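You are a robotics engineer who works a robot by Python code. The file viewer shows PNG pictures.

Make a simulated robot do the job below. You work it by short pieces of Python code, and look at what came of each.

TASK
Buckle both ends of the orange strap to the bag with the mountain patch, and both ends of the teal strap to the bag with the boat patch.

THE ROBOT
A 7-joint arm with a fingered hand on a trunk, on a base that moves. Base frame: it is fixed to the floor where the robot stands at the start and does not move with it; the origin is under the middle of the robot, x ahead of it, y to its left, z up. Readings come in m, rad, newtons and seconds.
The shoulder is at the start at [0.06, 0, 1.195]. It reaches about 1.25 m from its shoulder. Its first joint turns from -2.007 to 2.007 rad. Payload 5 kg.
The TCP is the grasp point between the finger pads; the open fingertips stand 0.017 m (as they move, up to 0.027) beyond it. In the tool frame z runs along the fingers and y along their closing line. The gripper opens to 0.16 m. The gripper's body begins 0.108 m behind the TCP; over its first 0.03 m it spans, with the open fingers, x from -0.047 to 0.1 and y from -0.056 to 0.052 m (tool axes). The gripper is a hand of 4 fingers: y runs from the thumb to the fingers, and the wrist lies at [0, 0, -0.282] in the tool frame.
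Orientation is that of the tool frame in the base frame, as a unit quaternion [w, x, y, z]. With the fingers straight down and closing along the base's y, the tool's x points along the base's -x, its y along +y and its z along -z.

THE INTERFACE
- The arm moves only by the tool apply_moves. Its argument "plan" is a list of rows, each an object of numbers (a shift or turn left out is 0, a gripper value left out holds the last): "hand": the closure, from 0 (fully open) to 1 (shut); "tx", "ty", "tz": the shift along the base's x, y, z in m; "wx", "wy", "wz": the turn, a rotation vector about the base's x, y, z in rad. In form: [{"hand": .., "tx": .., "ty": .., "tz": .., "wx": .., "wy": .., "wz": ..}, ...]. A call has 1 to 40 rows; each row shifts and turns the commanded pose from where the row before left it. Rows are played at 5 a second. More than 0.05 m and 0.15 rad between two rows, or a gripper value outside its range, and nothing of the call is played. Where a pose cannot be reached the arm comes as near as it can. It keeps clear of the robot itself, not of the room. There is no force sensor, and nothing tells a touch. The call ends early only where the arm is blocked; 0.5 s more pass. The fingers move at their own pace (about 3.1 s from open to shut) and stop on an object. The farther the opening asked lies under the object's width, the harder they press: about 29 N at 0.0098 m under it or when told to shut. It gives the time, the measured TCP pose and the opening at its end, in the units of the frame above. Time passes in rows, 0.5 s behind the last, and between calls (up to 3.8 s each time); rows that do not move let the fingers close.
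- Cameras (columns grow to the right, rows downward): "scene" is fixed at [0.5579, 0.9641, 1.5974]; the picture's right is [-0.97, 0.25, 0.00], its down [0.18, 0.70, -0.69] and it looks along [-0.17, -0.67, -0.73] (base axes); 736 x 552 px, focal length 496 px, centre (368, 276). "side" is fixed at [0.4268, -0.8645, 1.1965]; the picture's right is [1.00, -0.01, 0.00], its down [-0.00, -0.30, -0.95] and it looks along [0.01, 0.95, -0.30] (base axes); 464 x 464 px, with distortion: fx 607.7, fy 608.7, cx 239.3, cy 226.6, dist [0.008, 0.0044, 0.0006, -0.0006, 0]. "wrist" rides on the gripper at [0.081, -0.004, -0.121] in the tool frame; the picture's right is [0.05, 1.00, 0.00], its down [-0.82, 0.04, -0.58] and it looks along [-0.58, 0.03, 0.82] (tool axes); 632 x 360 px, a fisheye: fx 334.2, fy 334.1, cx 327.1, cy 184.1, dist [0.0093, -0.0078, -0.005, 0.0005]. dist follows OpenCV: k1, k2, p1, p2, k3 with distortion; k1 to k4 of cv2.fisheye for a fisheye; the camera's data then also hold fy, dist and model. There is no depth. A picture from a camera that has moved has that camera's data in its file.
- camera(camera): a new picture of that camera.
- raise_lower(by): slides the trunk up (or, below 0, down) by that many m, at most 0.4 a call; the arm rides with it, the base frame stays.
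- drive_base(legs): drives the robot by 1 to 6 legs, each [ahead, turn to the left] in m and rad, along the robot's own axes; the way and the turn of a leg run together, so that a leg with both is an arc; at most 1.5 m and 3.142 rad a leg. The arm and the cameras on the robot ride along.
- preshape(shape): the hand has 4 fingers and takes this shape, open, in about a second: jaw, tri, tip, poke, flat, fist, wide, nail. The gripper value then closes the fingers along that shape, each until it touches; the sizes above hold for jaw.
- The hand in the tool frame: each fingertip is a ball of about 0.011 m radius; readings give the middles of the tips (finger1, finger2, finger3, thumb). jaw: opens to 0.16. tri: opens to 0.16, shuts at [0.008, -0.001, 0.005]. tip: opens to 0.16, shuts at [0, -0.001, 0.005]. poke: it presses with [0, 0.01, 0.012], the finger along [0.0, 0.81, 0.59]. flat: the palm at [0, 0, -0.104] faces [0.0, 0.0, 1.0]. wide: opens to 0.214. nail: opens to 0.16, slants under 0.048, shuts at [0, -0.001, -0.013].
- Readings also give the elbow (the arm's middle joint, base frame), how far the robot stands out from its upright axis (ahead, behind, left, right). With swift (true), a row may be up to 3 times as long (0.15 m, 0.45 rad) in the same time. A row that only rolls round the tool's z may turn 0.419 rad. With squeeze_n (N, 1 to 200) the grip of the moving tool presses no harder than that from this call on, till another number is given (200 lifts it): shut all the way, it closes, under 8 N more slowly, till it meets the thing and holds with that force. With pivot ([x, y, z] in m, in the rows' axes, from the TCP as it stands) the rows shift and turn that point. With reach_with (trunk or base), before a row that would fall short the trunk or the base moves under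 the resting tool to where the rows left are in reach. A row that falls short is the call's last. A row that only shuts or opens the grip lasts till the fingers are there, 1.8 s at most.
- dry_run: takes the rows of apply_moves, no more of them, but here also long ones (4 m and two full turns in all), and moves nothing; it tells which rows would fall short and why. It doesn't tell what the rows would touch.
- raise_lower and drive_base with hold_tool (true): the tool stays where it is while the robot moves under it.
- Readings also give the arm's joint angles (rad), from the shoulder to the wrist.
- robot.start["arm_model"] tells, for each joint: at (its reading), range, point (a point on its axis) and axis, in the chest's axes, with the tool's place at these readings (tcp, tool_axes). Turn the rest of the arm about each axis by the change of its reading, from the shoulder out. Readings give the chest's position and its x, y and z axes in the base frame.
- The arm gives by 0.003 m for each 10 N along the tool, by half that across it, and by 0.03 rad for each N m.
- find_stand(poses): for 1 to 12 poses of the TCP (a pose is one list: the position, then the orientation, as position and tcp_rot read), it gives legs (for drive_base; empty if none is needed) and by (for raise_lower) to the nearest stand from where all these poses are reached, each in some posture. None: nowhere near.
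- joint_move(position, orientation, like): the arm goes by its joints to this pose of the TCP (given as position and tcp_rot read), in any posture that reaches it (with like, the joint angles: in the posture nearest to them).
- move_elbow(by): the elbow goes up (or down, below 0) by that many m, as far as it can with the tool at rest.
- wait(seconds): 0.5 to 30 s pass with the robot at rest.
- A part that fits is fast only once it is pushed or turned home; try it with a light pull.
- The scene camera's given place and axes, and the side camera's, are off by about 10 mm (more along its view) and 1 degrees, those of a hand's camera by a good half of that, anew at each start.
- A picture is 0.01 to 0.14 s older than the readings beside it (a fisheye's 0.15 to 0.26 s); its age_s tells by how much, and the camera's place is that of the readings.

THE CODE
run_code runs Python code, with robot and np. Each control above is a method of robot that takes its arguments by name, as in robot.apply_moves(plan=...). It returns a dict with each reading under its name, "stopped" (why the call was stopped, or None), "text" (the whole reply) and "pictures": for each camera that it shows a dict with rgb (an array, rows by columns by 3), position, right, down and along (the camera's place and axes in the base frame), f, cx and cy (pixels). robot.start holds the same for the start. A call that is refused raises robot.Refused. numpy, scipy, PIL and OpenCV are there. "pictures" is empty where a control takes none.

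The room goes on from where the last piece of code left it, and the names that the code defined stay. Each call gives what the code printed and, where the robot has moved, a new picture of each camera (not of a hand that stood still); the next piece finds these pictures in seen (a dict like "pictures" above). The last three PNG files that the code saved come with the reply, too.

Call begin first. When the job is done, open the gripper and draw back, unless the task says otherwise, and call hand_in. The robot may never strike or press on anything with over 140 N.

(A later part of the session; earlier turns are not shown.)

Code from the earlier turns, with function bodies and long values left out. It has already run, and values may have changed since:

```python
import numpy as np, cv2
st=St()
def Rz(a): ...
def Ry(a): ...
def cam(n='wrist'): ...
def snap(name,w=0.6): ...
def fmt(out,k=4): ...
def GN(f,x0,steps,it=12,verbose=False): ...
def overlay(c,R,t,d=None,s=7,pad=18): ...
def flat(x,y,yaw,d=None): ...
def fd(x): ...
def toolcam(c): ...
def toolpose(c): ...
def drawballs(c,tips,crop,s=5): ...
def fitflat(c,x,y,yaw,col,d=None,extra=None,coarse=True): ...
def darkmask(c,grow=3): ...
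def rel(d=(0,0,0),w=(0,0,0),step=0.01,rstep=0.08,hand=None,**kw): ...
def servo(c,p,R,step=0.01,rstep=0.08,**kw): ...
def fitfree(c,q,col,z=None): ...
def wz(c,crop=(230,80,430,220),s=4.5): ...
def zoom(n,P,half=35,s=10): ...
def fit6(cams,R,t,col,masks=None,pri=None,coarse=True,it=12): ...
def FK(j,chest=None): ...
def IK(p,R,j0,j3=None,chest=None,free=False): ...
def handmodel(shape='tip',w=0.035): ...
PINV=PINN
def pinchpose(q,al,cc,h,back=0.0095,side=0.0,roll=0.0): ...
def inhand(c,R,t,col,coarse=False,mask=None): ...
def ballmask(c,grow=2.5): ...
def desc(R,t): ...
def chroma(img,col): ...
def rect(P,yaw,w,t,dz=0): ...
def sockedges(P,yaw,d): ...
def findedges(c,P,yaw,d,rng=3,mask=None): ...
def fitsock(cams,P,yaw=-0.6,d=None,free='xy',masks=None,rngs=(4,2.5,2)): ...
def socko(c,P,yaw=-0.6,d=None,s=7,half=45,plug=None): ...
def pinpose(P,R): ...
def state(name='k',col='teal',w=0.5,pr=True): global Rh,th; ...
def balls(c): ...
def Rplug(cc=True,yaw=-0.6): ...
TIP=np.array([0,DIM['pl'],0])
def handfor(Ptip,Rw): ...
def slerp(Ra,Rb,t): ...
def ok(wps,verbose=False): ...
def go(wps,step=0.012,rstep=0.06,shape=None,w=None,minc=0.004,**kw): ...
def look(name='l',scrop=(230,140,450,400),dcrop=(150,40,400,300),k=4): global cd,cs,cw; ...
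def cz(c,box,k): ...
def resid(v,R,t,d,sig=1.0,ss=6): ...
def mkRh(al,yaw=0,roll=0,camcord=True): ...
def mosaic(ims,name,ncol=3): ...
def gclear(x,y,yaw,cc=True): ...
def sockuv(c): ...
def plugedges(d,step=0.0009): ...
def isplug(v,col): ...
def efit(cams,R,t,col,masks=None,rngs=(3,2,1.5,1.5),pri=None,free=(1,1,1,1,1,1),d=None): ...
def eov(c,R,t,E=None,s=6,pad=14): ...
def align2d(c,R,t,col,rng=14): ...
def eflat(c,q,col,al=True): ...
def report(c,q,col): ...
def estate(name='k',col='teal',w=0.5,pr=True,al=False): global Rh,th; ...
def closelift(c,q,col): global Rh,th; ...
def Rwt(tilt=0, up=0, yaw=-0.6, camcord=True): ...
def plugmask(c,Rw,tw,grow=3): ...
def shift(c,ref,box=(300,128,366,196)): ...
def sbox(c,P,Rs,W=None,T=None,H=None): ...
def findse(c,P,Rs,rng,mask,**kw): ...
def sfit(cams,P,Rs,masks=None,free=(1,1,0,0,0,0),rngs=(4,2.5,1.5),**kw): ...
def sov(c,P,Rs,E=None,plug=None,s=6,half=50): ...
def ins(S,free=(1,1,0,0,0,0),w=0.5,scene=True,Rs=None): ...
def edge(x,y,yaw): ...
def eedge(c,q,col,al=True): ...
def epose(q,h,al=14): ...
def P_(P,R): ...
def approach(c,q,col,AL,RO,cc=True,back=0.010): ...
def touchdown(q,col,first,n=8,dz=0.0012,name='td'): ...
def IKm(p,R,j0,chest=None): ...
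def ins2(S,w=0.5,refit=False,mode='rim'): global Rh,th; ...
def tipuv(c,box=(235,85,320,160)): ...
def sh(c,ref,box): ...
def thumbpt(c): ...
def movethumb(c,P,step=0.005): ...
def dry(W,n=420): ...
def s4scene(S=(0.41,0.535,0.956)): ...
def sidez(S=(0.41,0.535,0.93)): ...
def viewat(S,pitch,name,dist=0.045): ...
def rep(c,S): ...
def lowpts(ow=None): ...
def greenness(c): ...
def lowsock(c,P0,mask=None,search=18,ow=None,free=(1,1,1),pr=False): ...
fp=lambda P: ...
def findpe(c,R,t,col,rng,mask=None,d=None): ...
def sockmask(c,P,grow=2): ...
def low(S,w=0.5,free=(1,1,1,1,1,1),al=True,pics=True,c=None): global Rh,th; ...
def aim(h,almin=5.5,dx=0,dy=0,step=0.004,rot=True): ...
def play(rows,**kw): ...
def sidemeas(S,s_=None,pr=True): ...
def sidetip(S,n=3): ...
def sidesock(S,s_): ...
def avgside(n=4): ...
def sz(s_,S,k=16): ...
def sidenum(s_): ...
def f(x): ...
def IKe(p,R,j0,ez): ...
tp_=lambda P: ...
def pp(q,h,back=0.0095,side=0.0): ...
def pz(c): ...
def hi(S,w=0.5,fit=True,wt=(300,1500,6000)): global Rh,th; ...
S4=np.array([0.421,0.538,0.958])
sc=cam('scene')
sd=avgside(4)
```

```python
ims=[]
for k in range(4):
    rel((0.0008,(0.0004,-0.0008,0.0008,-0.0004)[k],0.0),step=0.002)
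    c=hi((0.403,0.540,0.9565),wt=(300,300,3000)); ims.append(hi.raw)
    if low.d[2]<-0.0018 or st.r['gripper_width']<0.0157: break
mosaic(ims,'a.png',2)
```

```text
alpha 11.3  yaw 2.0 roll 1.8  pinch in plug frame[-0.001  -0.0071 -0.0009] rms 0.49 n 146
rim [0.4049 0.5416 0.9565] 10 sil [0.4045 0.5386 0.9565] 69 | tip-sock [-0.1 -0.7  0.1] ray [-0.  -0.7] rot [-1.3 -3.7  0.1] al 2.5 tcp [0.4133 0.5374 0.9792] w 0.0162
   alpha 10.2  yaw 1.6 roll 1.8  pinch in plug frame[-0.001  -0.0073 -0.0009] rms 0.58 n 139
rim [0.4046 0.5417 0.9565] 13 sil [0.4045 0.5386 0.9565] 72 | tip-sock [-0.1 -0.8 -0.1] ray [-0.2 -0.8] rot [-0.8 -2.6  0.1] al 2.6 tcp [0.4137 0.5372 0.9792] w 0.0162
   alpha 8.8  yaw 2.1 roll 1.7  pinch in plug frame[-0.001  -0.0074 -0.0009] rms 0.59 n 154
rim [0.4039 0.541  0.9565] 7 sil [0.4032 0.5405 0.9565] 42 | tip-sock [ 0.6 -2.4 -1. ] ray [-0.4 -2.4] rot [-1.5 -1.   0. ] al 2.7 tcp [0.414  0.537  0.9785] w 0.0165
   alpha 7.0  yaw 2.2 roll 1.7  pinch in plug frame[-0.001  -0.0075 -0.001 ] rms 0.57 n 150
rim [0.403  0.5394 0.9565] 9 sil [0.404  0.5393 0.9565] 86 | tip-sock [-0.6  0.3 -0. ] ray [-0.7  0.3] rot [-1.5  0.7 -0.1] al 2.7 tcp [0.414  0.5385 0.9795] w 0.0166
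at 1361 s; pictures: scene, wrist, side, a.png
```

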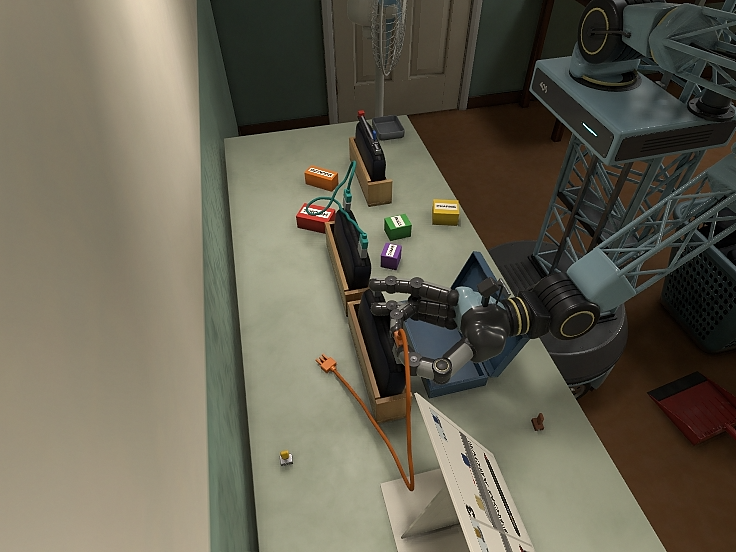

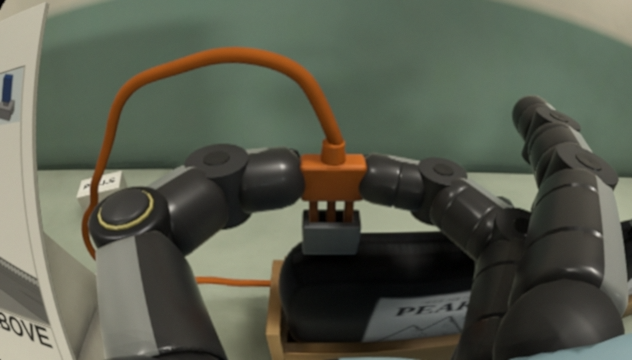

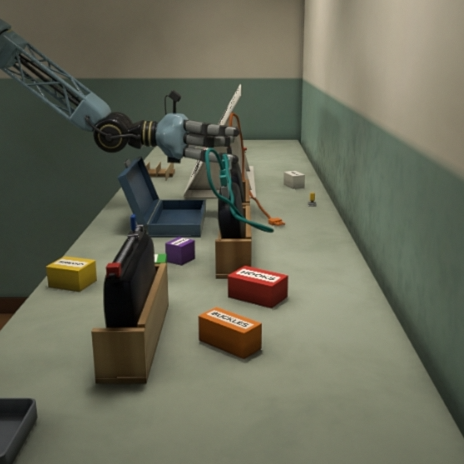

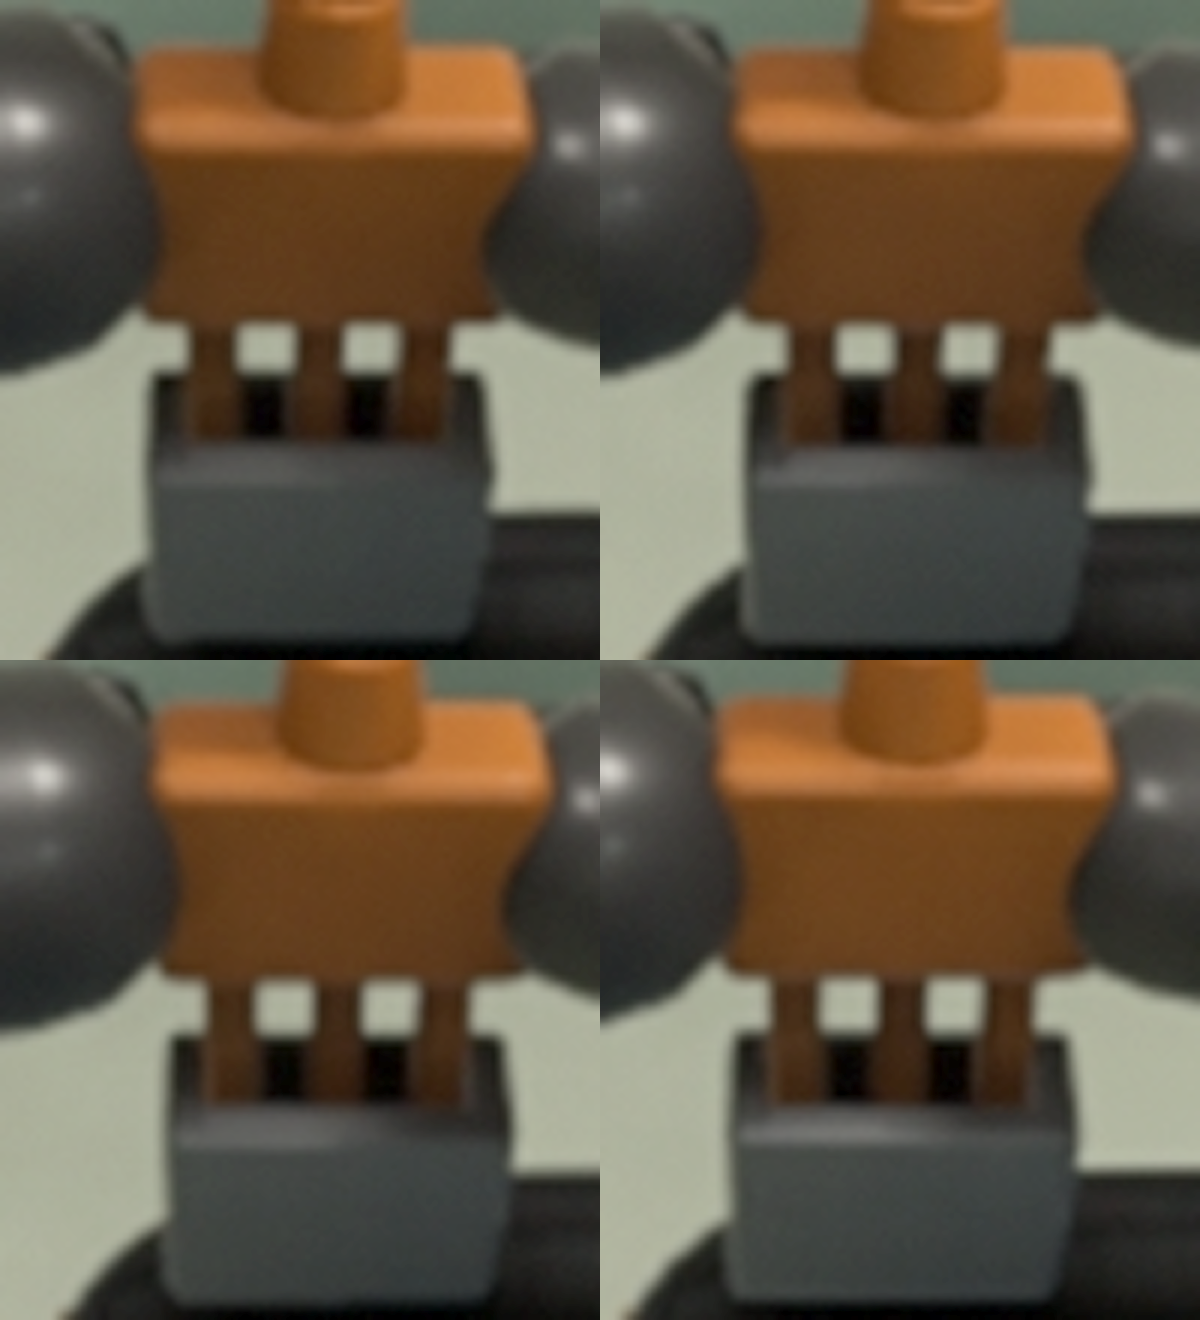

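```python
ims=[]
for k in range(4):
    rel((0.0008,(0.0004,-0.0008,0.0008,-0.0004)[k],0.0),step=0.002)
    c=hi((0.403,0.5392+st.r['position'][1]-0.5383,0.9565),wt=(300,300,3000)); ims.append(hi.raw)
    if low.d[2]<-0.0018 or st.r['gripper_width']<0.0157: break
mosaic(ims,'a.png',2)
```

```text
alpha 7.3  yaw 2.3 roll 1.7  pinch in plug frame[-0.001  -0.0075 -0.001 ] rms 0.58 n 151
rim [0.4041 0.538  0.9565] 12 sil [0.404  0.5394 0.9565] 88 | tip-sock [-0.1  0.6 -0.1] ray [-0.2  0.6] rot [-1.4  0.5 -0.2] al 2.7 tcp [0.4146 0.5385 0.9795] w 0.0166
   alpha 6.3  yaw 2.1 roll 1.6  pinch in plug frame[-0.0009 -0.0075 -0.0009] rms 0.64 n 154
rim [0.4039 0.5371 0.9565] 14 sil [0.4042 0.5386 0.9565] 90 | tip-sock [ 0.2  0.6 -0.7] ray [-0.4  0.7] rot [-1.1  1.4 -0.2] al 2.7 tcp [0.4155 0.5376 0.979 ] w 0.0166
   alpha 5.8  yaw 2.4 roll 1.6  pinch in plug frame[-0.0009 -0.0076 -0.001 ] rms 0.62 n 152
rim [0.4041 0.5379 0.9565] 15 sil [0.4044 0.5393 0.9565] 89 | tip-sock [-0.2  0.7 -0.2] ray [-0.5  0.7] rot [-1.6  2.  -0.2] al 2.7 tcp [0.4154 0.5386 0.9795] w 0.0166
   alpha 6.2  yaw 2.2 roll 1.6  pinch in plug frame[-0.0009 -0.0076 -0.001 ] rms 0.59 n 154
rim [0.4041 0.5387 0.9565] 15 sil [0.4046 0.5387 0.9565] 91 | tip-sock [ 1.1  0.2 -1.5] ray [-0.2  0.3] rot [-1.3  1.7 -0.1] al 2.8 tcp [0.4169 0.5377 0.9783] w 0.0166
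at 1366 s; pictures: scene, wrist, side, a.png
```

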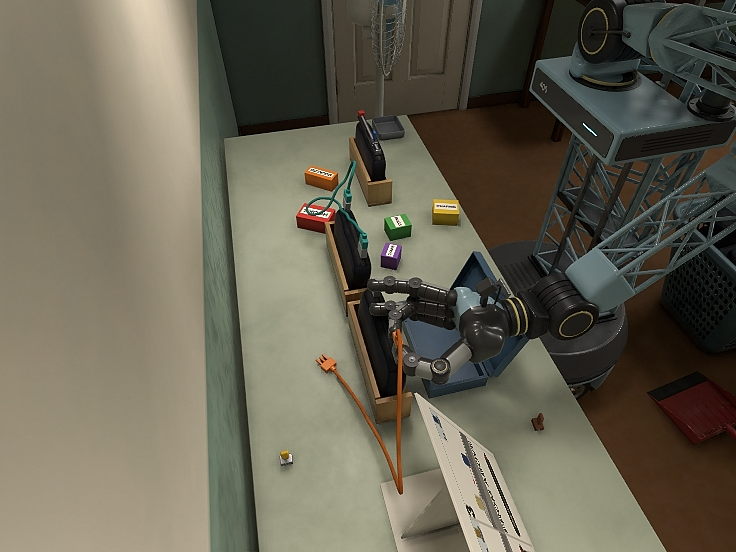

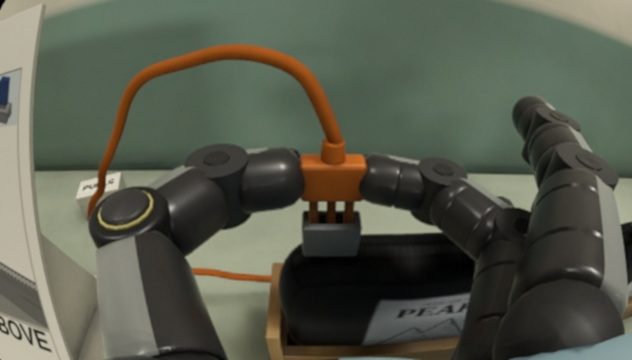

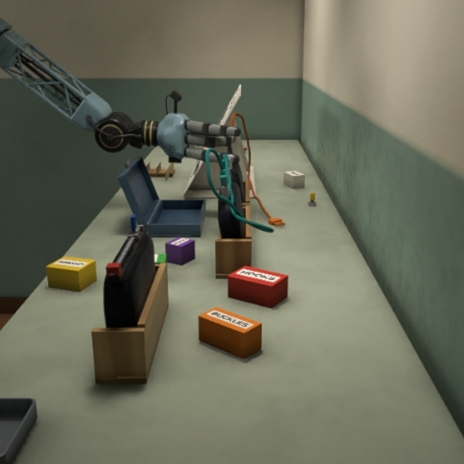

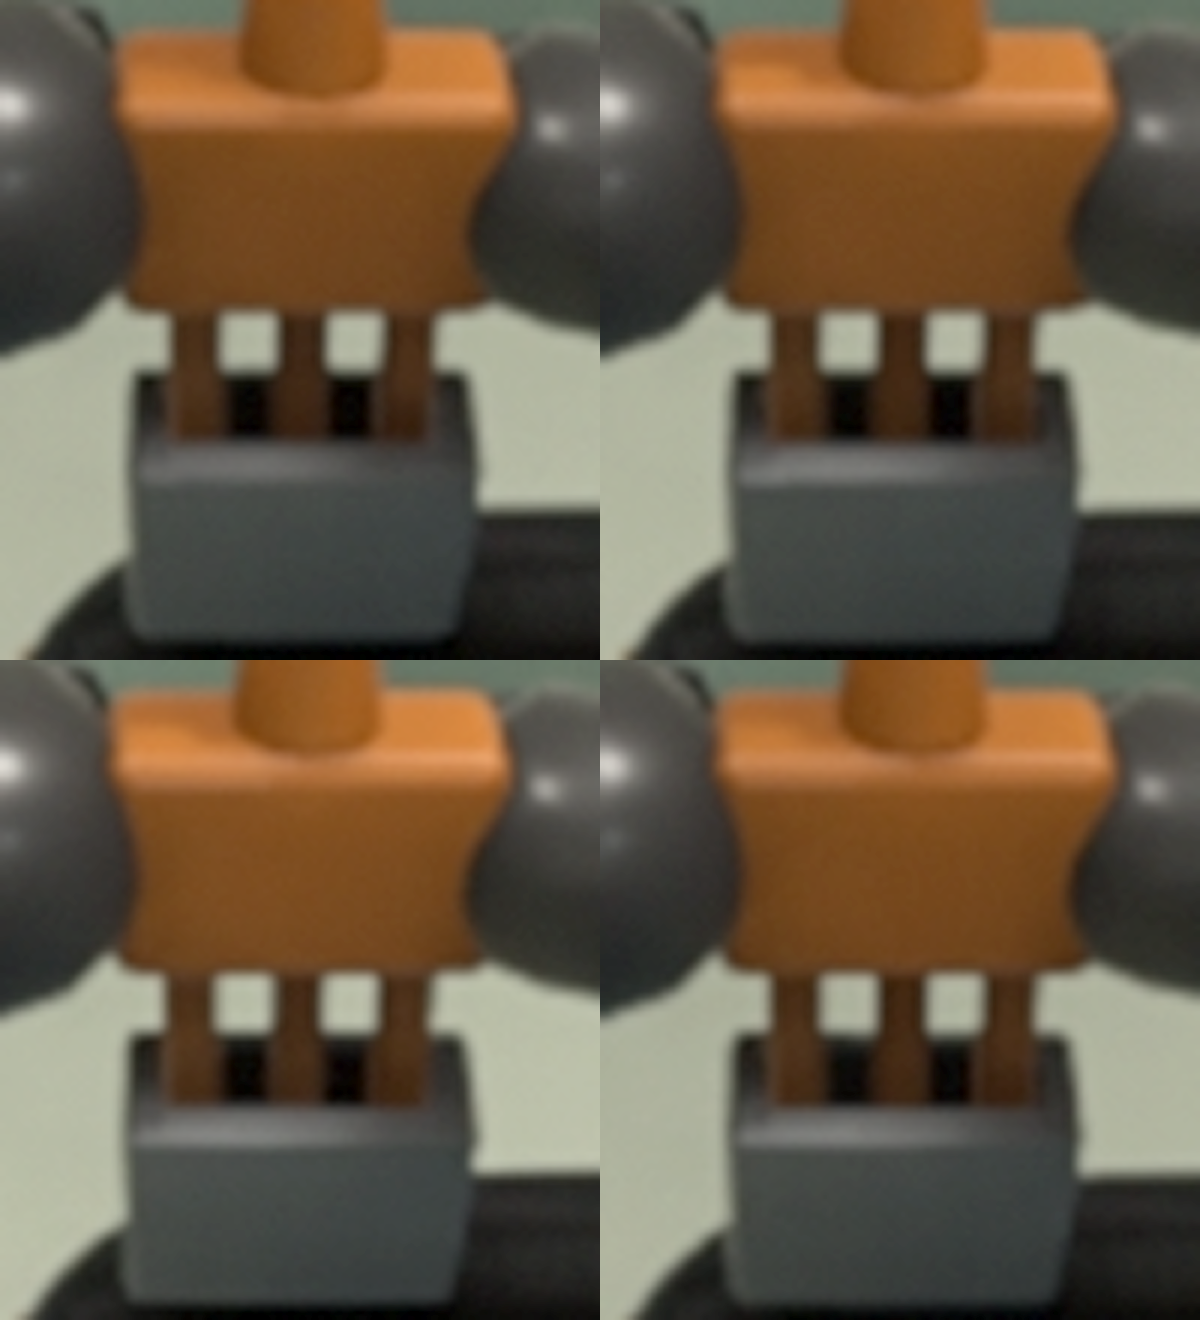

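```python
ims=[]
rel((0,0,0.004),step=0.002)
c=hi((0.404,0.5392+st.r['position'][1]-0.5383,0.9565),wt=(300,300,3000)); sidetip(S4)
mosaic([hi.raw,hi.im,hi.side,hi.wide],'a.png',2)
```

```text
alpha 6.7  yaw 2.3 roll 1.7  pinch in plug frame[-0.001 -0.008 -0.001] rms 0.58 n 154
rim [0.404  0.5392 0.9565] 2 sil [0.4079 0.5396 0.9565] 63 | tip-sock [-0.3  0.7  1.7] ray [1.3 0.5] rot [-1.5  1.  -0.1] al 2.6 tcp [0.418  0.5391 0.9818] w 0.0166
side: model tip 231.29 147.66 sock 231.49 148.42 | 142:235.52(9) 143:234.97(10) 144:234.44(10) 145:233.33(10) 146:231.83(10) 147:231.63(11) 148:232.01(11)
at 1367 s; pictures: scene, wrist, side, a.png
```

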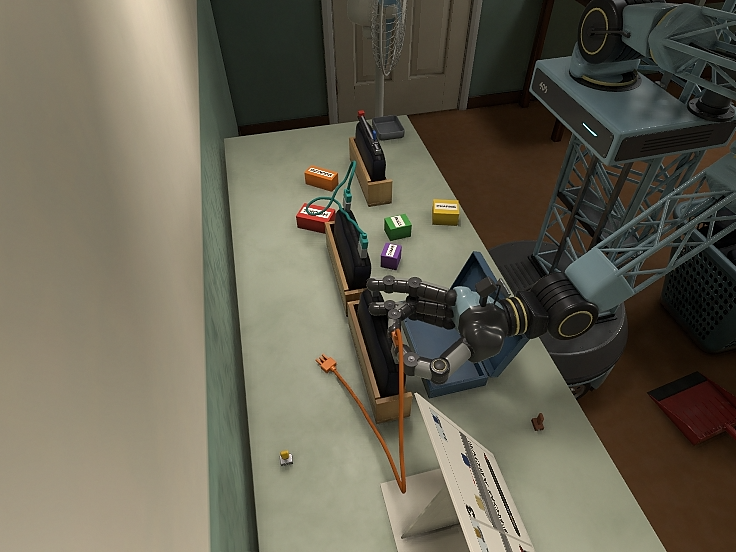

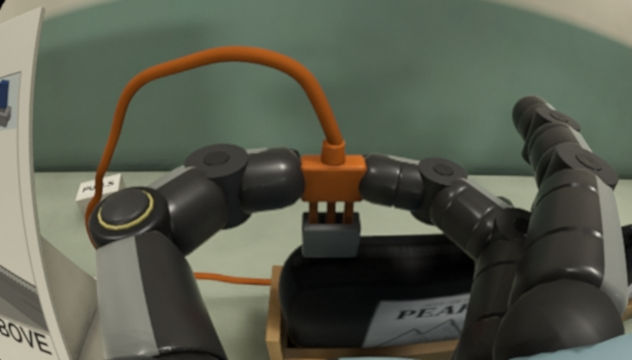

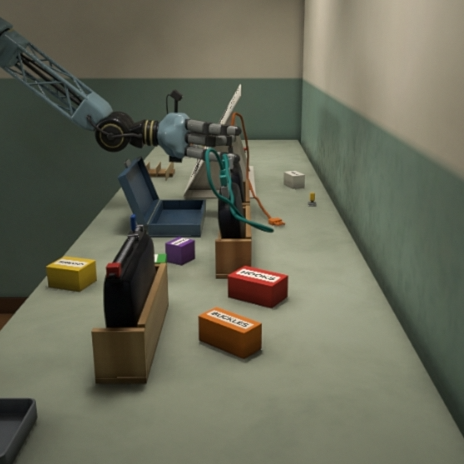

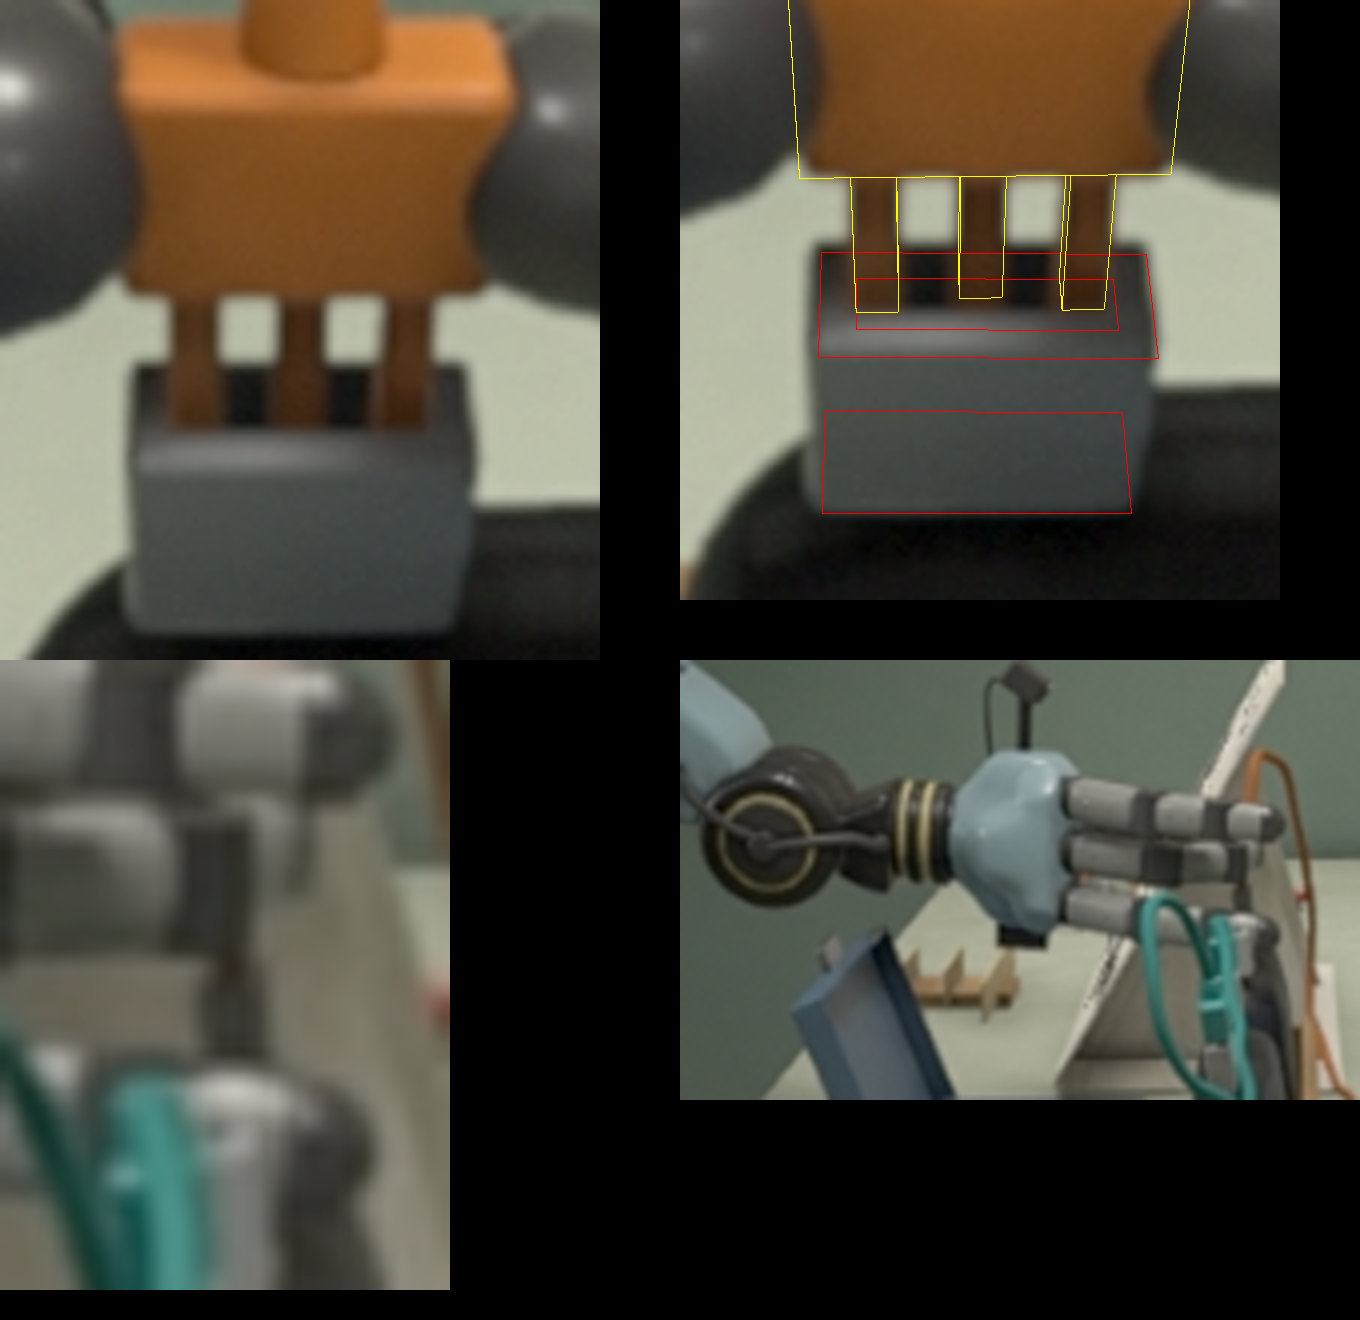

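```python
rel((0,0,0.0025),step=0.002)
c=hi((0.407,0.5392+st.r['position'][1]-0.5383,0.9575),wt=(300,300,3000)); sidetip(S4)
mosaic([hi.raw,hi.im,hi.side,hi.wide],'a.png',2)
```

```text
alpha 6.3  yaw 2.8 roll 1.6  pinch in plug frame[-0.0012 -0.008  -0.001 ] rms 0.58 n 152
rim [0.4082 0.5393 0.9575] 7 sil [0.4086 0.54   0.9575] 89 | tip-sock [-1.6  0.4  2.3] ray [0.4 0.2] rot [-1.9  1.4 -0.2] al 2.6 tcp [0.4178 0.5392 0.9833] w 0.0166
side: model tip 230.66 146.61 sock 231.44 147.55 | 141:235.51(11) 142:234.86(10) 143:234.31(10) 144:233.01(11) 145:231.84(10) 146:231.88(11) 147:232.03(10)
at 1368 s; pictures: scene, wrist, side, a.png
```

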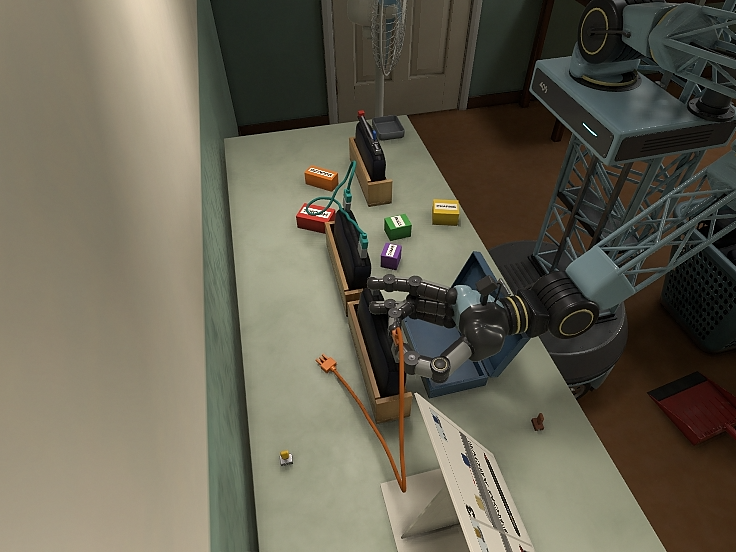

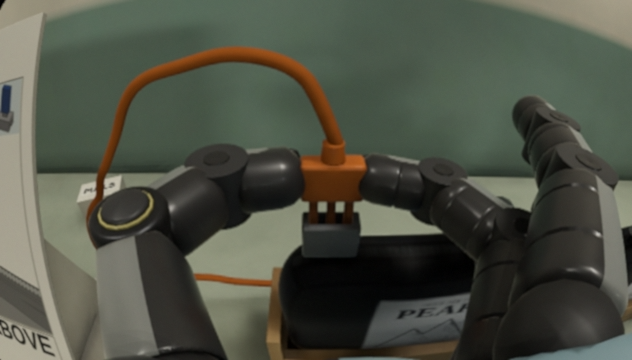

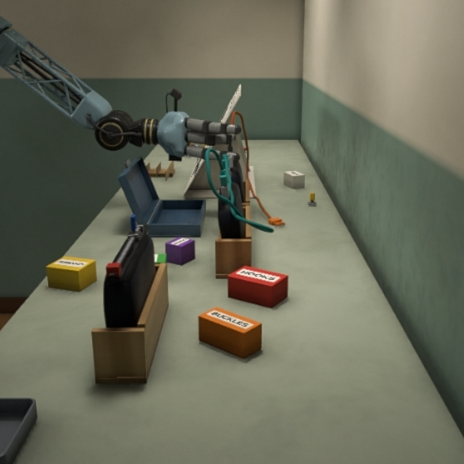

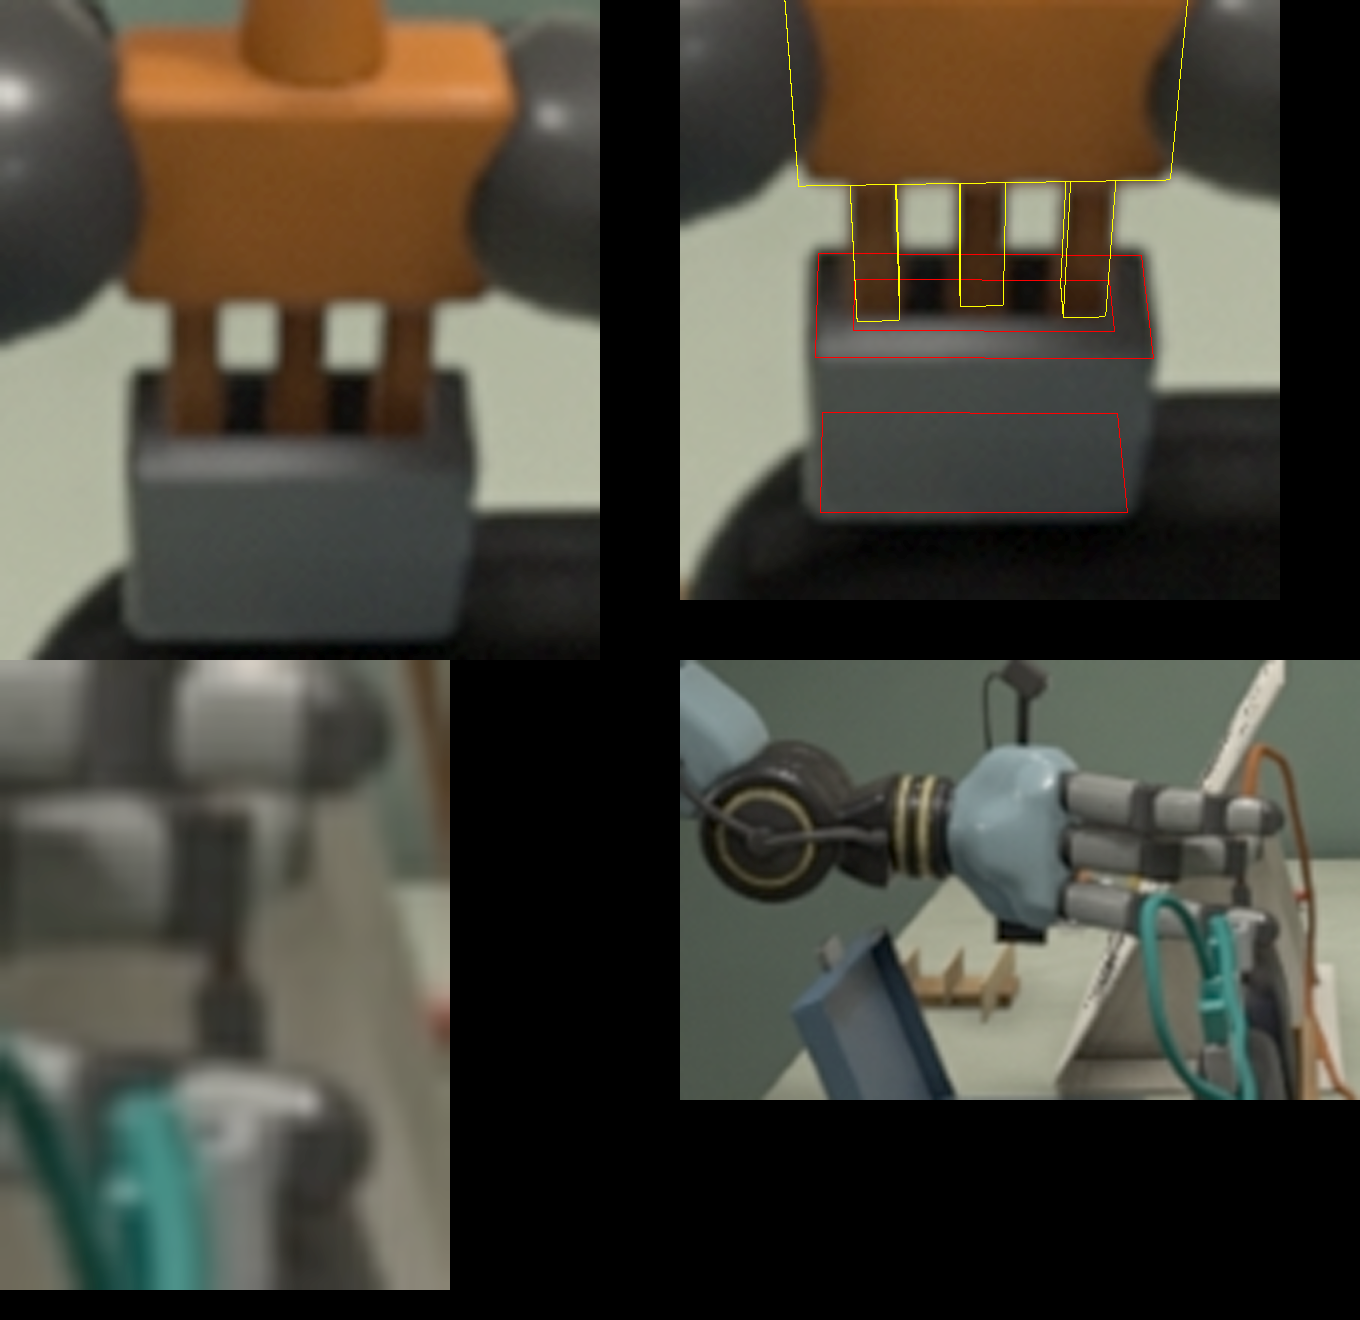

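```python
rel((-0.003,0,-0.0065),step=0.002)
ims=[]
def gapnow():
    return hi((0.404,0.5392+st.r['position'][1]-0.5383,0.9565),wt=(300,300,3000))
c=gapnow(); ims.append(hi.raw)
for k in range(2):
    rel((0.0,0,-0.0015),step=0.002)
    c=gapnow(); ims.append(hi.raw)
    if low.d[2]<-0.0025 or st.r['gripper_width']<0.0158: break
mosaic(ims+[hi.side],'a.png',2)
```

```text
alpha 6.6  yaw 2.0 roll 1.6  pinch in plug frame[-0.001  -0.0075 -0.0009] rms 0.60 n 149
rim [0.4037 0.5384 0.9565] 12 sil [0.4035 0.5396 0.9565] 96 | tip-sock [ 0.2  0.3 -0.6] ray [-0.4  0.4] rot [-1.2  1.  -0. ] al 2.6 tcp [0.4147 0.5384 0.9791] w 0.0166
   alpha 6.3  yaw 1.7 roll 1.6  pinch in plug frame[-0.0009 -0.0073 -0.0009] rms 0.59 n 153
rim [0.4031 0.5384 0.9565] 14 sil [0.4034 0.5396 0.9565] 95 | tip-sock [ 0.5  0.4 -0.8] ray [-0.2  0.4] rot [-0.8  1.3 -0. ] al 2.6 tcp [0.4149 0.5384 0.9787] w 0.0166
   alpha 6.6  yaw 2.3 roll 1.6  pinch in plug frame[-0.001  -0.0073 -0.001 ] rms 0.63 n 148
rim [0.4032 0.5385 0.9565] 13 sil [0.4032 0.5396 0.9565] 93 | tip-sock [ 0.3  0.4 -0.7] ray [-0.3  0.4] rot [-1.4  1.1 -0.1] al 2.6 tcp [0.4146 0.5386 0.9787] w 0.0166
at 1373 s; pictures: scene, wrist, side, a.png
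```

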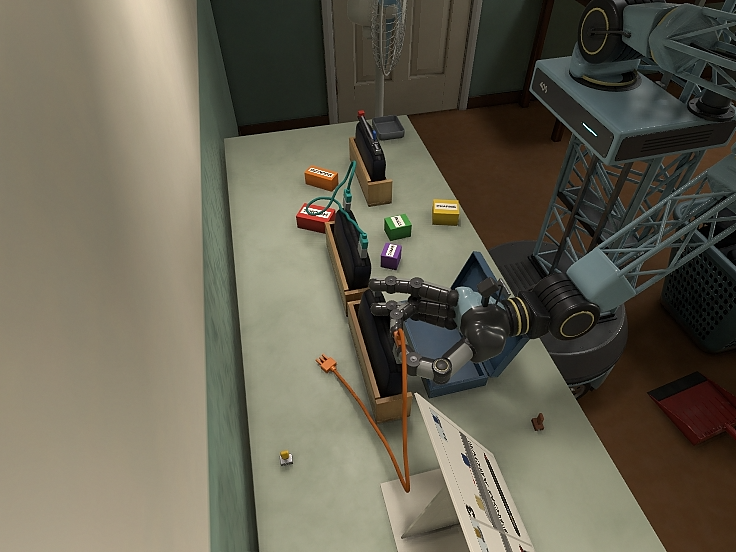

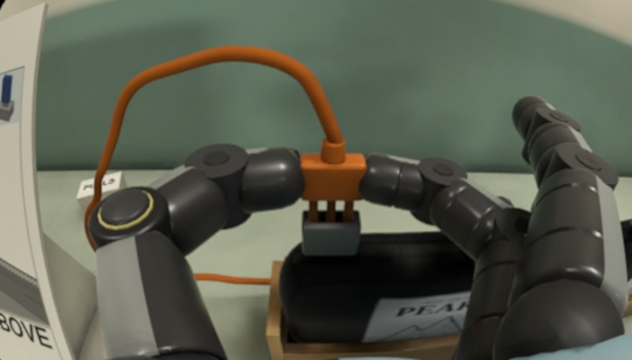

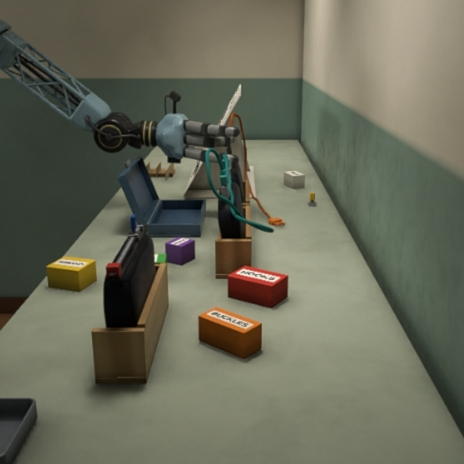

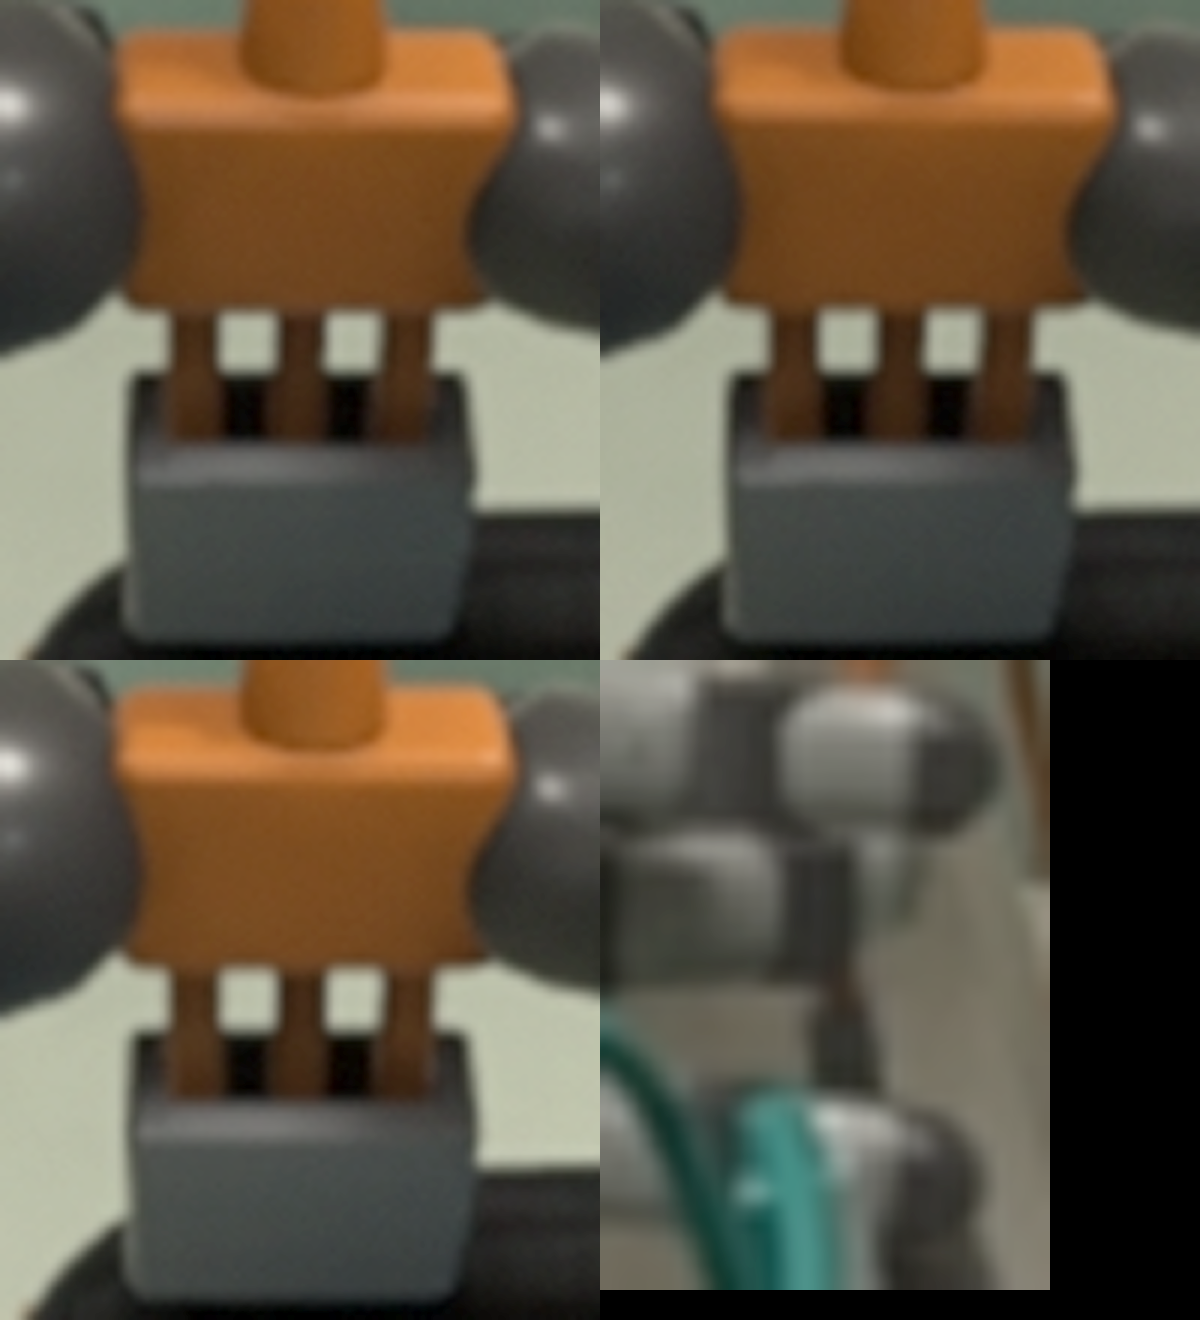

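```python
rel((0.0,0,0.0105),step=0.002)
ims=[]
for k in range(3):
    c=snap('i',0.5); print(st.r['position'],st.r['gripper_width']); ims.append(wz(c,(260,140,400,300),4))
    if k<2: rel((-0.0002,0,0.003),step=0.002)
mosaic(ims,'a.png',3)
```

```text
[0.4147, 0.5386, 0.9848] 0.0166
[0.4148, 0.5368, 0.9883] 0.0166
[0.4142, 0.5391, 0.9919] 0.0166
at 1378 s; pictures: scene, wrist, side, a.png
```

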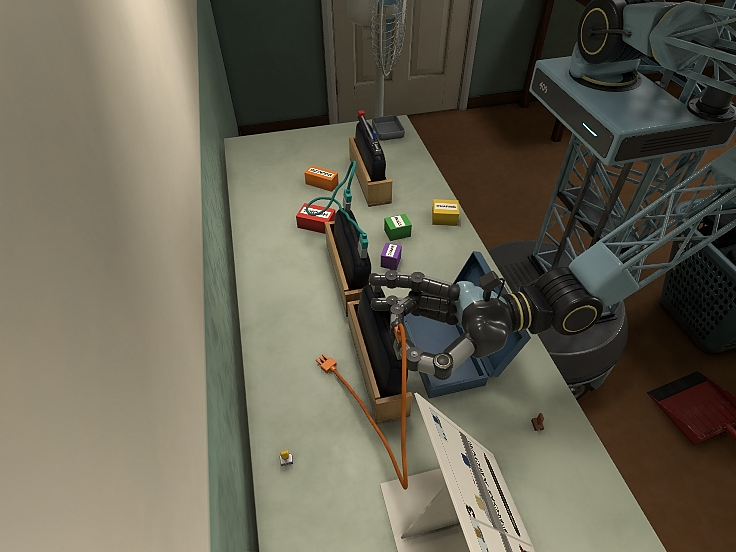

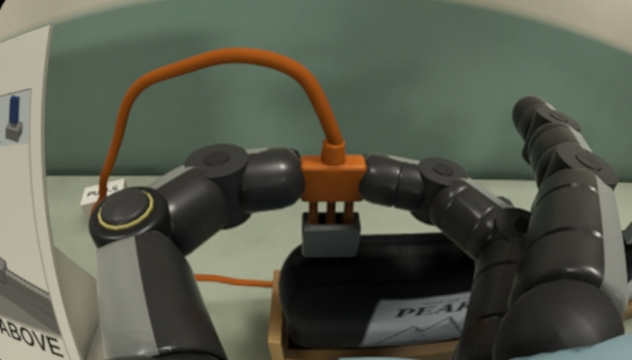

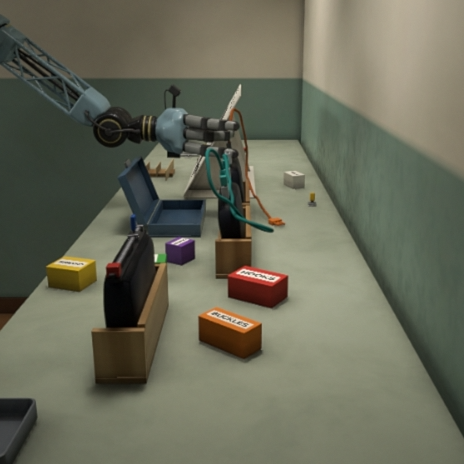

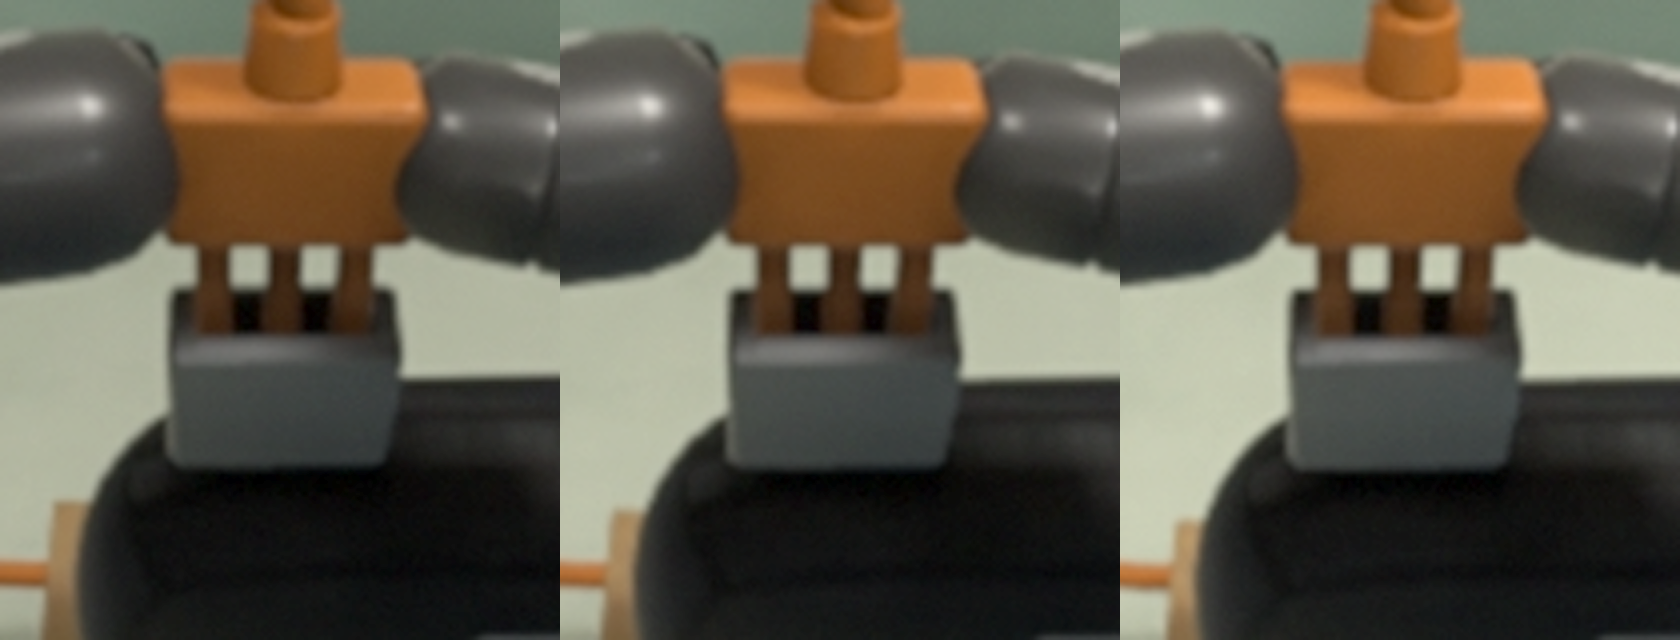

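```python
scs=[cam('scene') for _ in range(4)]; sc=dict(scs[0]); sc['rgb']=np.mean([s['rgb'] for s in scs],0).astype(np.uint8)
src=np.float32([[414,393],[470,443],[545,580],[462,552+0]])
im=sc['rgb']
a=wz(sc,(400,385,560,552),5); b=wz(sc,(305,345,350,385),14); d=wz(sc,(330,180,385,270),9); e=wz(sc,(345,270,425,350),9)
mosaic([a,b,d,e],'a.png',2)
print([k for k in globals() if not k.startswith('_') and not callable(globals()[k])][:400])
import os; print(sorted(os.listdir('.'))[:80])
```

```text
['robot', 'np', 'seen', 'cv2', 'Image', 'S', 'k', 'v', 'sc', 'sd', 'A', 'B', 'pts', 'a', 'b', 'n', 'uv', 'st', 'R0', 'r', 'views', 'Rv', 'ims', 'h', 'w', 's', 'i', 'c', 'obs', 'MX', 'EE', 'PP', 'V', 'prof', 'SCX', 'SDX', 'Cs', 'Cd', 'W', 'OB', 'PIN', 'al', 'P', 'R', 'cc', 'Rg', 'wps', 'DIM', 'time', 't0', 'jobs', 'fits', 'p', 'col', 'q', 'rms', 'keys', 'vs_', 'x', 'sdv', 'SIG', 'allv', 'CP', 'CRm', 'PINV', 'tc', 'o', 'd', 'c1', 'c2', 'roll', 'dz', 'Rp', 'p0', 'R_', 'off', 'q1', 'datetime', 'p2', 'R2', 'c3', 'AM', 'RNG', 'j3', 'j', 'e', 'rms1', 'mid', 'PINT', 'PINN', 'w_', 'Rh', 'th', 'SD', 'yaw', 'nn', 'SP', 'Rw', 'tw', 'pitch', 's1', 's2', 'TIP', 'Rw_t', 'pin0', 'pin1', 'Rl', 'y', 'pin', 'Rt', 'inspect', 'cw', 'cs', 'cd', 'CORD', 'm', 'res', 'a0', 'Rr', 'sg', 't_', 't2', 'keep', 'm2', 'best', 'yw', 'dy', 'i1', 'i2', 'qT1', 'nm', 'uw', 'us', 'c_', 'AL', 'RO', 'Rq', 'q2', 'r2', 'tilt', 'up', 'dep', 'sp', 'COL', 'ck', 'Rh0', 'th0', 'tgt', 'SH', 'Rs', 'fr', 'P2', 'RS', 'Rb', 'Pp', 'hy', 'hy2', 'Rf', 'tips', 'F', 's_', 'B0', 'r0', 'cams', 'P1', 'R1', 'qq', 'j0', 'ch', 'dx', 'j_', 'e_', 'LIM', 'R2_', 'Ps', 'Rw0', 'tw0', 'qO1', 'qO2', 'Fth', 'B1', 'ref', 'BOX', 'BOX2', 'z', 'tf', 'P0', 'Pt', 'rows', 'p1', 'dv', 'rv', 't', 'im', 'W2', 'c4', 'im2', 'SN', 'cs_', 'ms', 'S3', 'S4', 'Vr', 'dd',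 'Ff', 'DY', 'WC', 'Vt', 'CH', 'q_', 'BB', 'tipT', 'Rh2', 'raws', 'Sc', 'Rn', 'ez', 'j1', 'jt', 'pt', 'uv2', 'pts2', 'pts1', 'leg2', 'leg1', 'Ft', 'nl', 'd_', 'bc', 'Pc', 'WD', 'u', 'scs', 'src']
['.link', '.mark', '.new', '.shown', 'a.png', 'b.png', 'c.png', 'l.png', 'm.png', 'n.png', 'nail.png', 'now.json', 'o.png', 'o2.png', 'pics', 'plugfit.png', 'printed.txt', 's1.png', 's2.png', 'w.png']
at 1378 s; pictures: a.png
```

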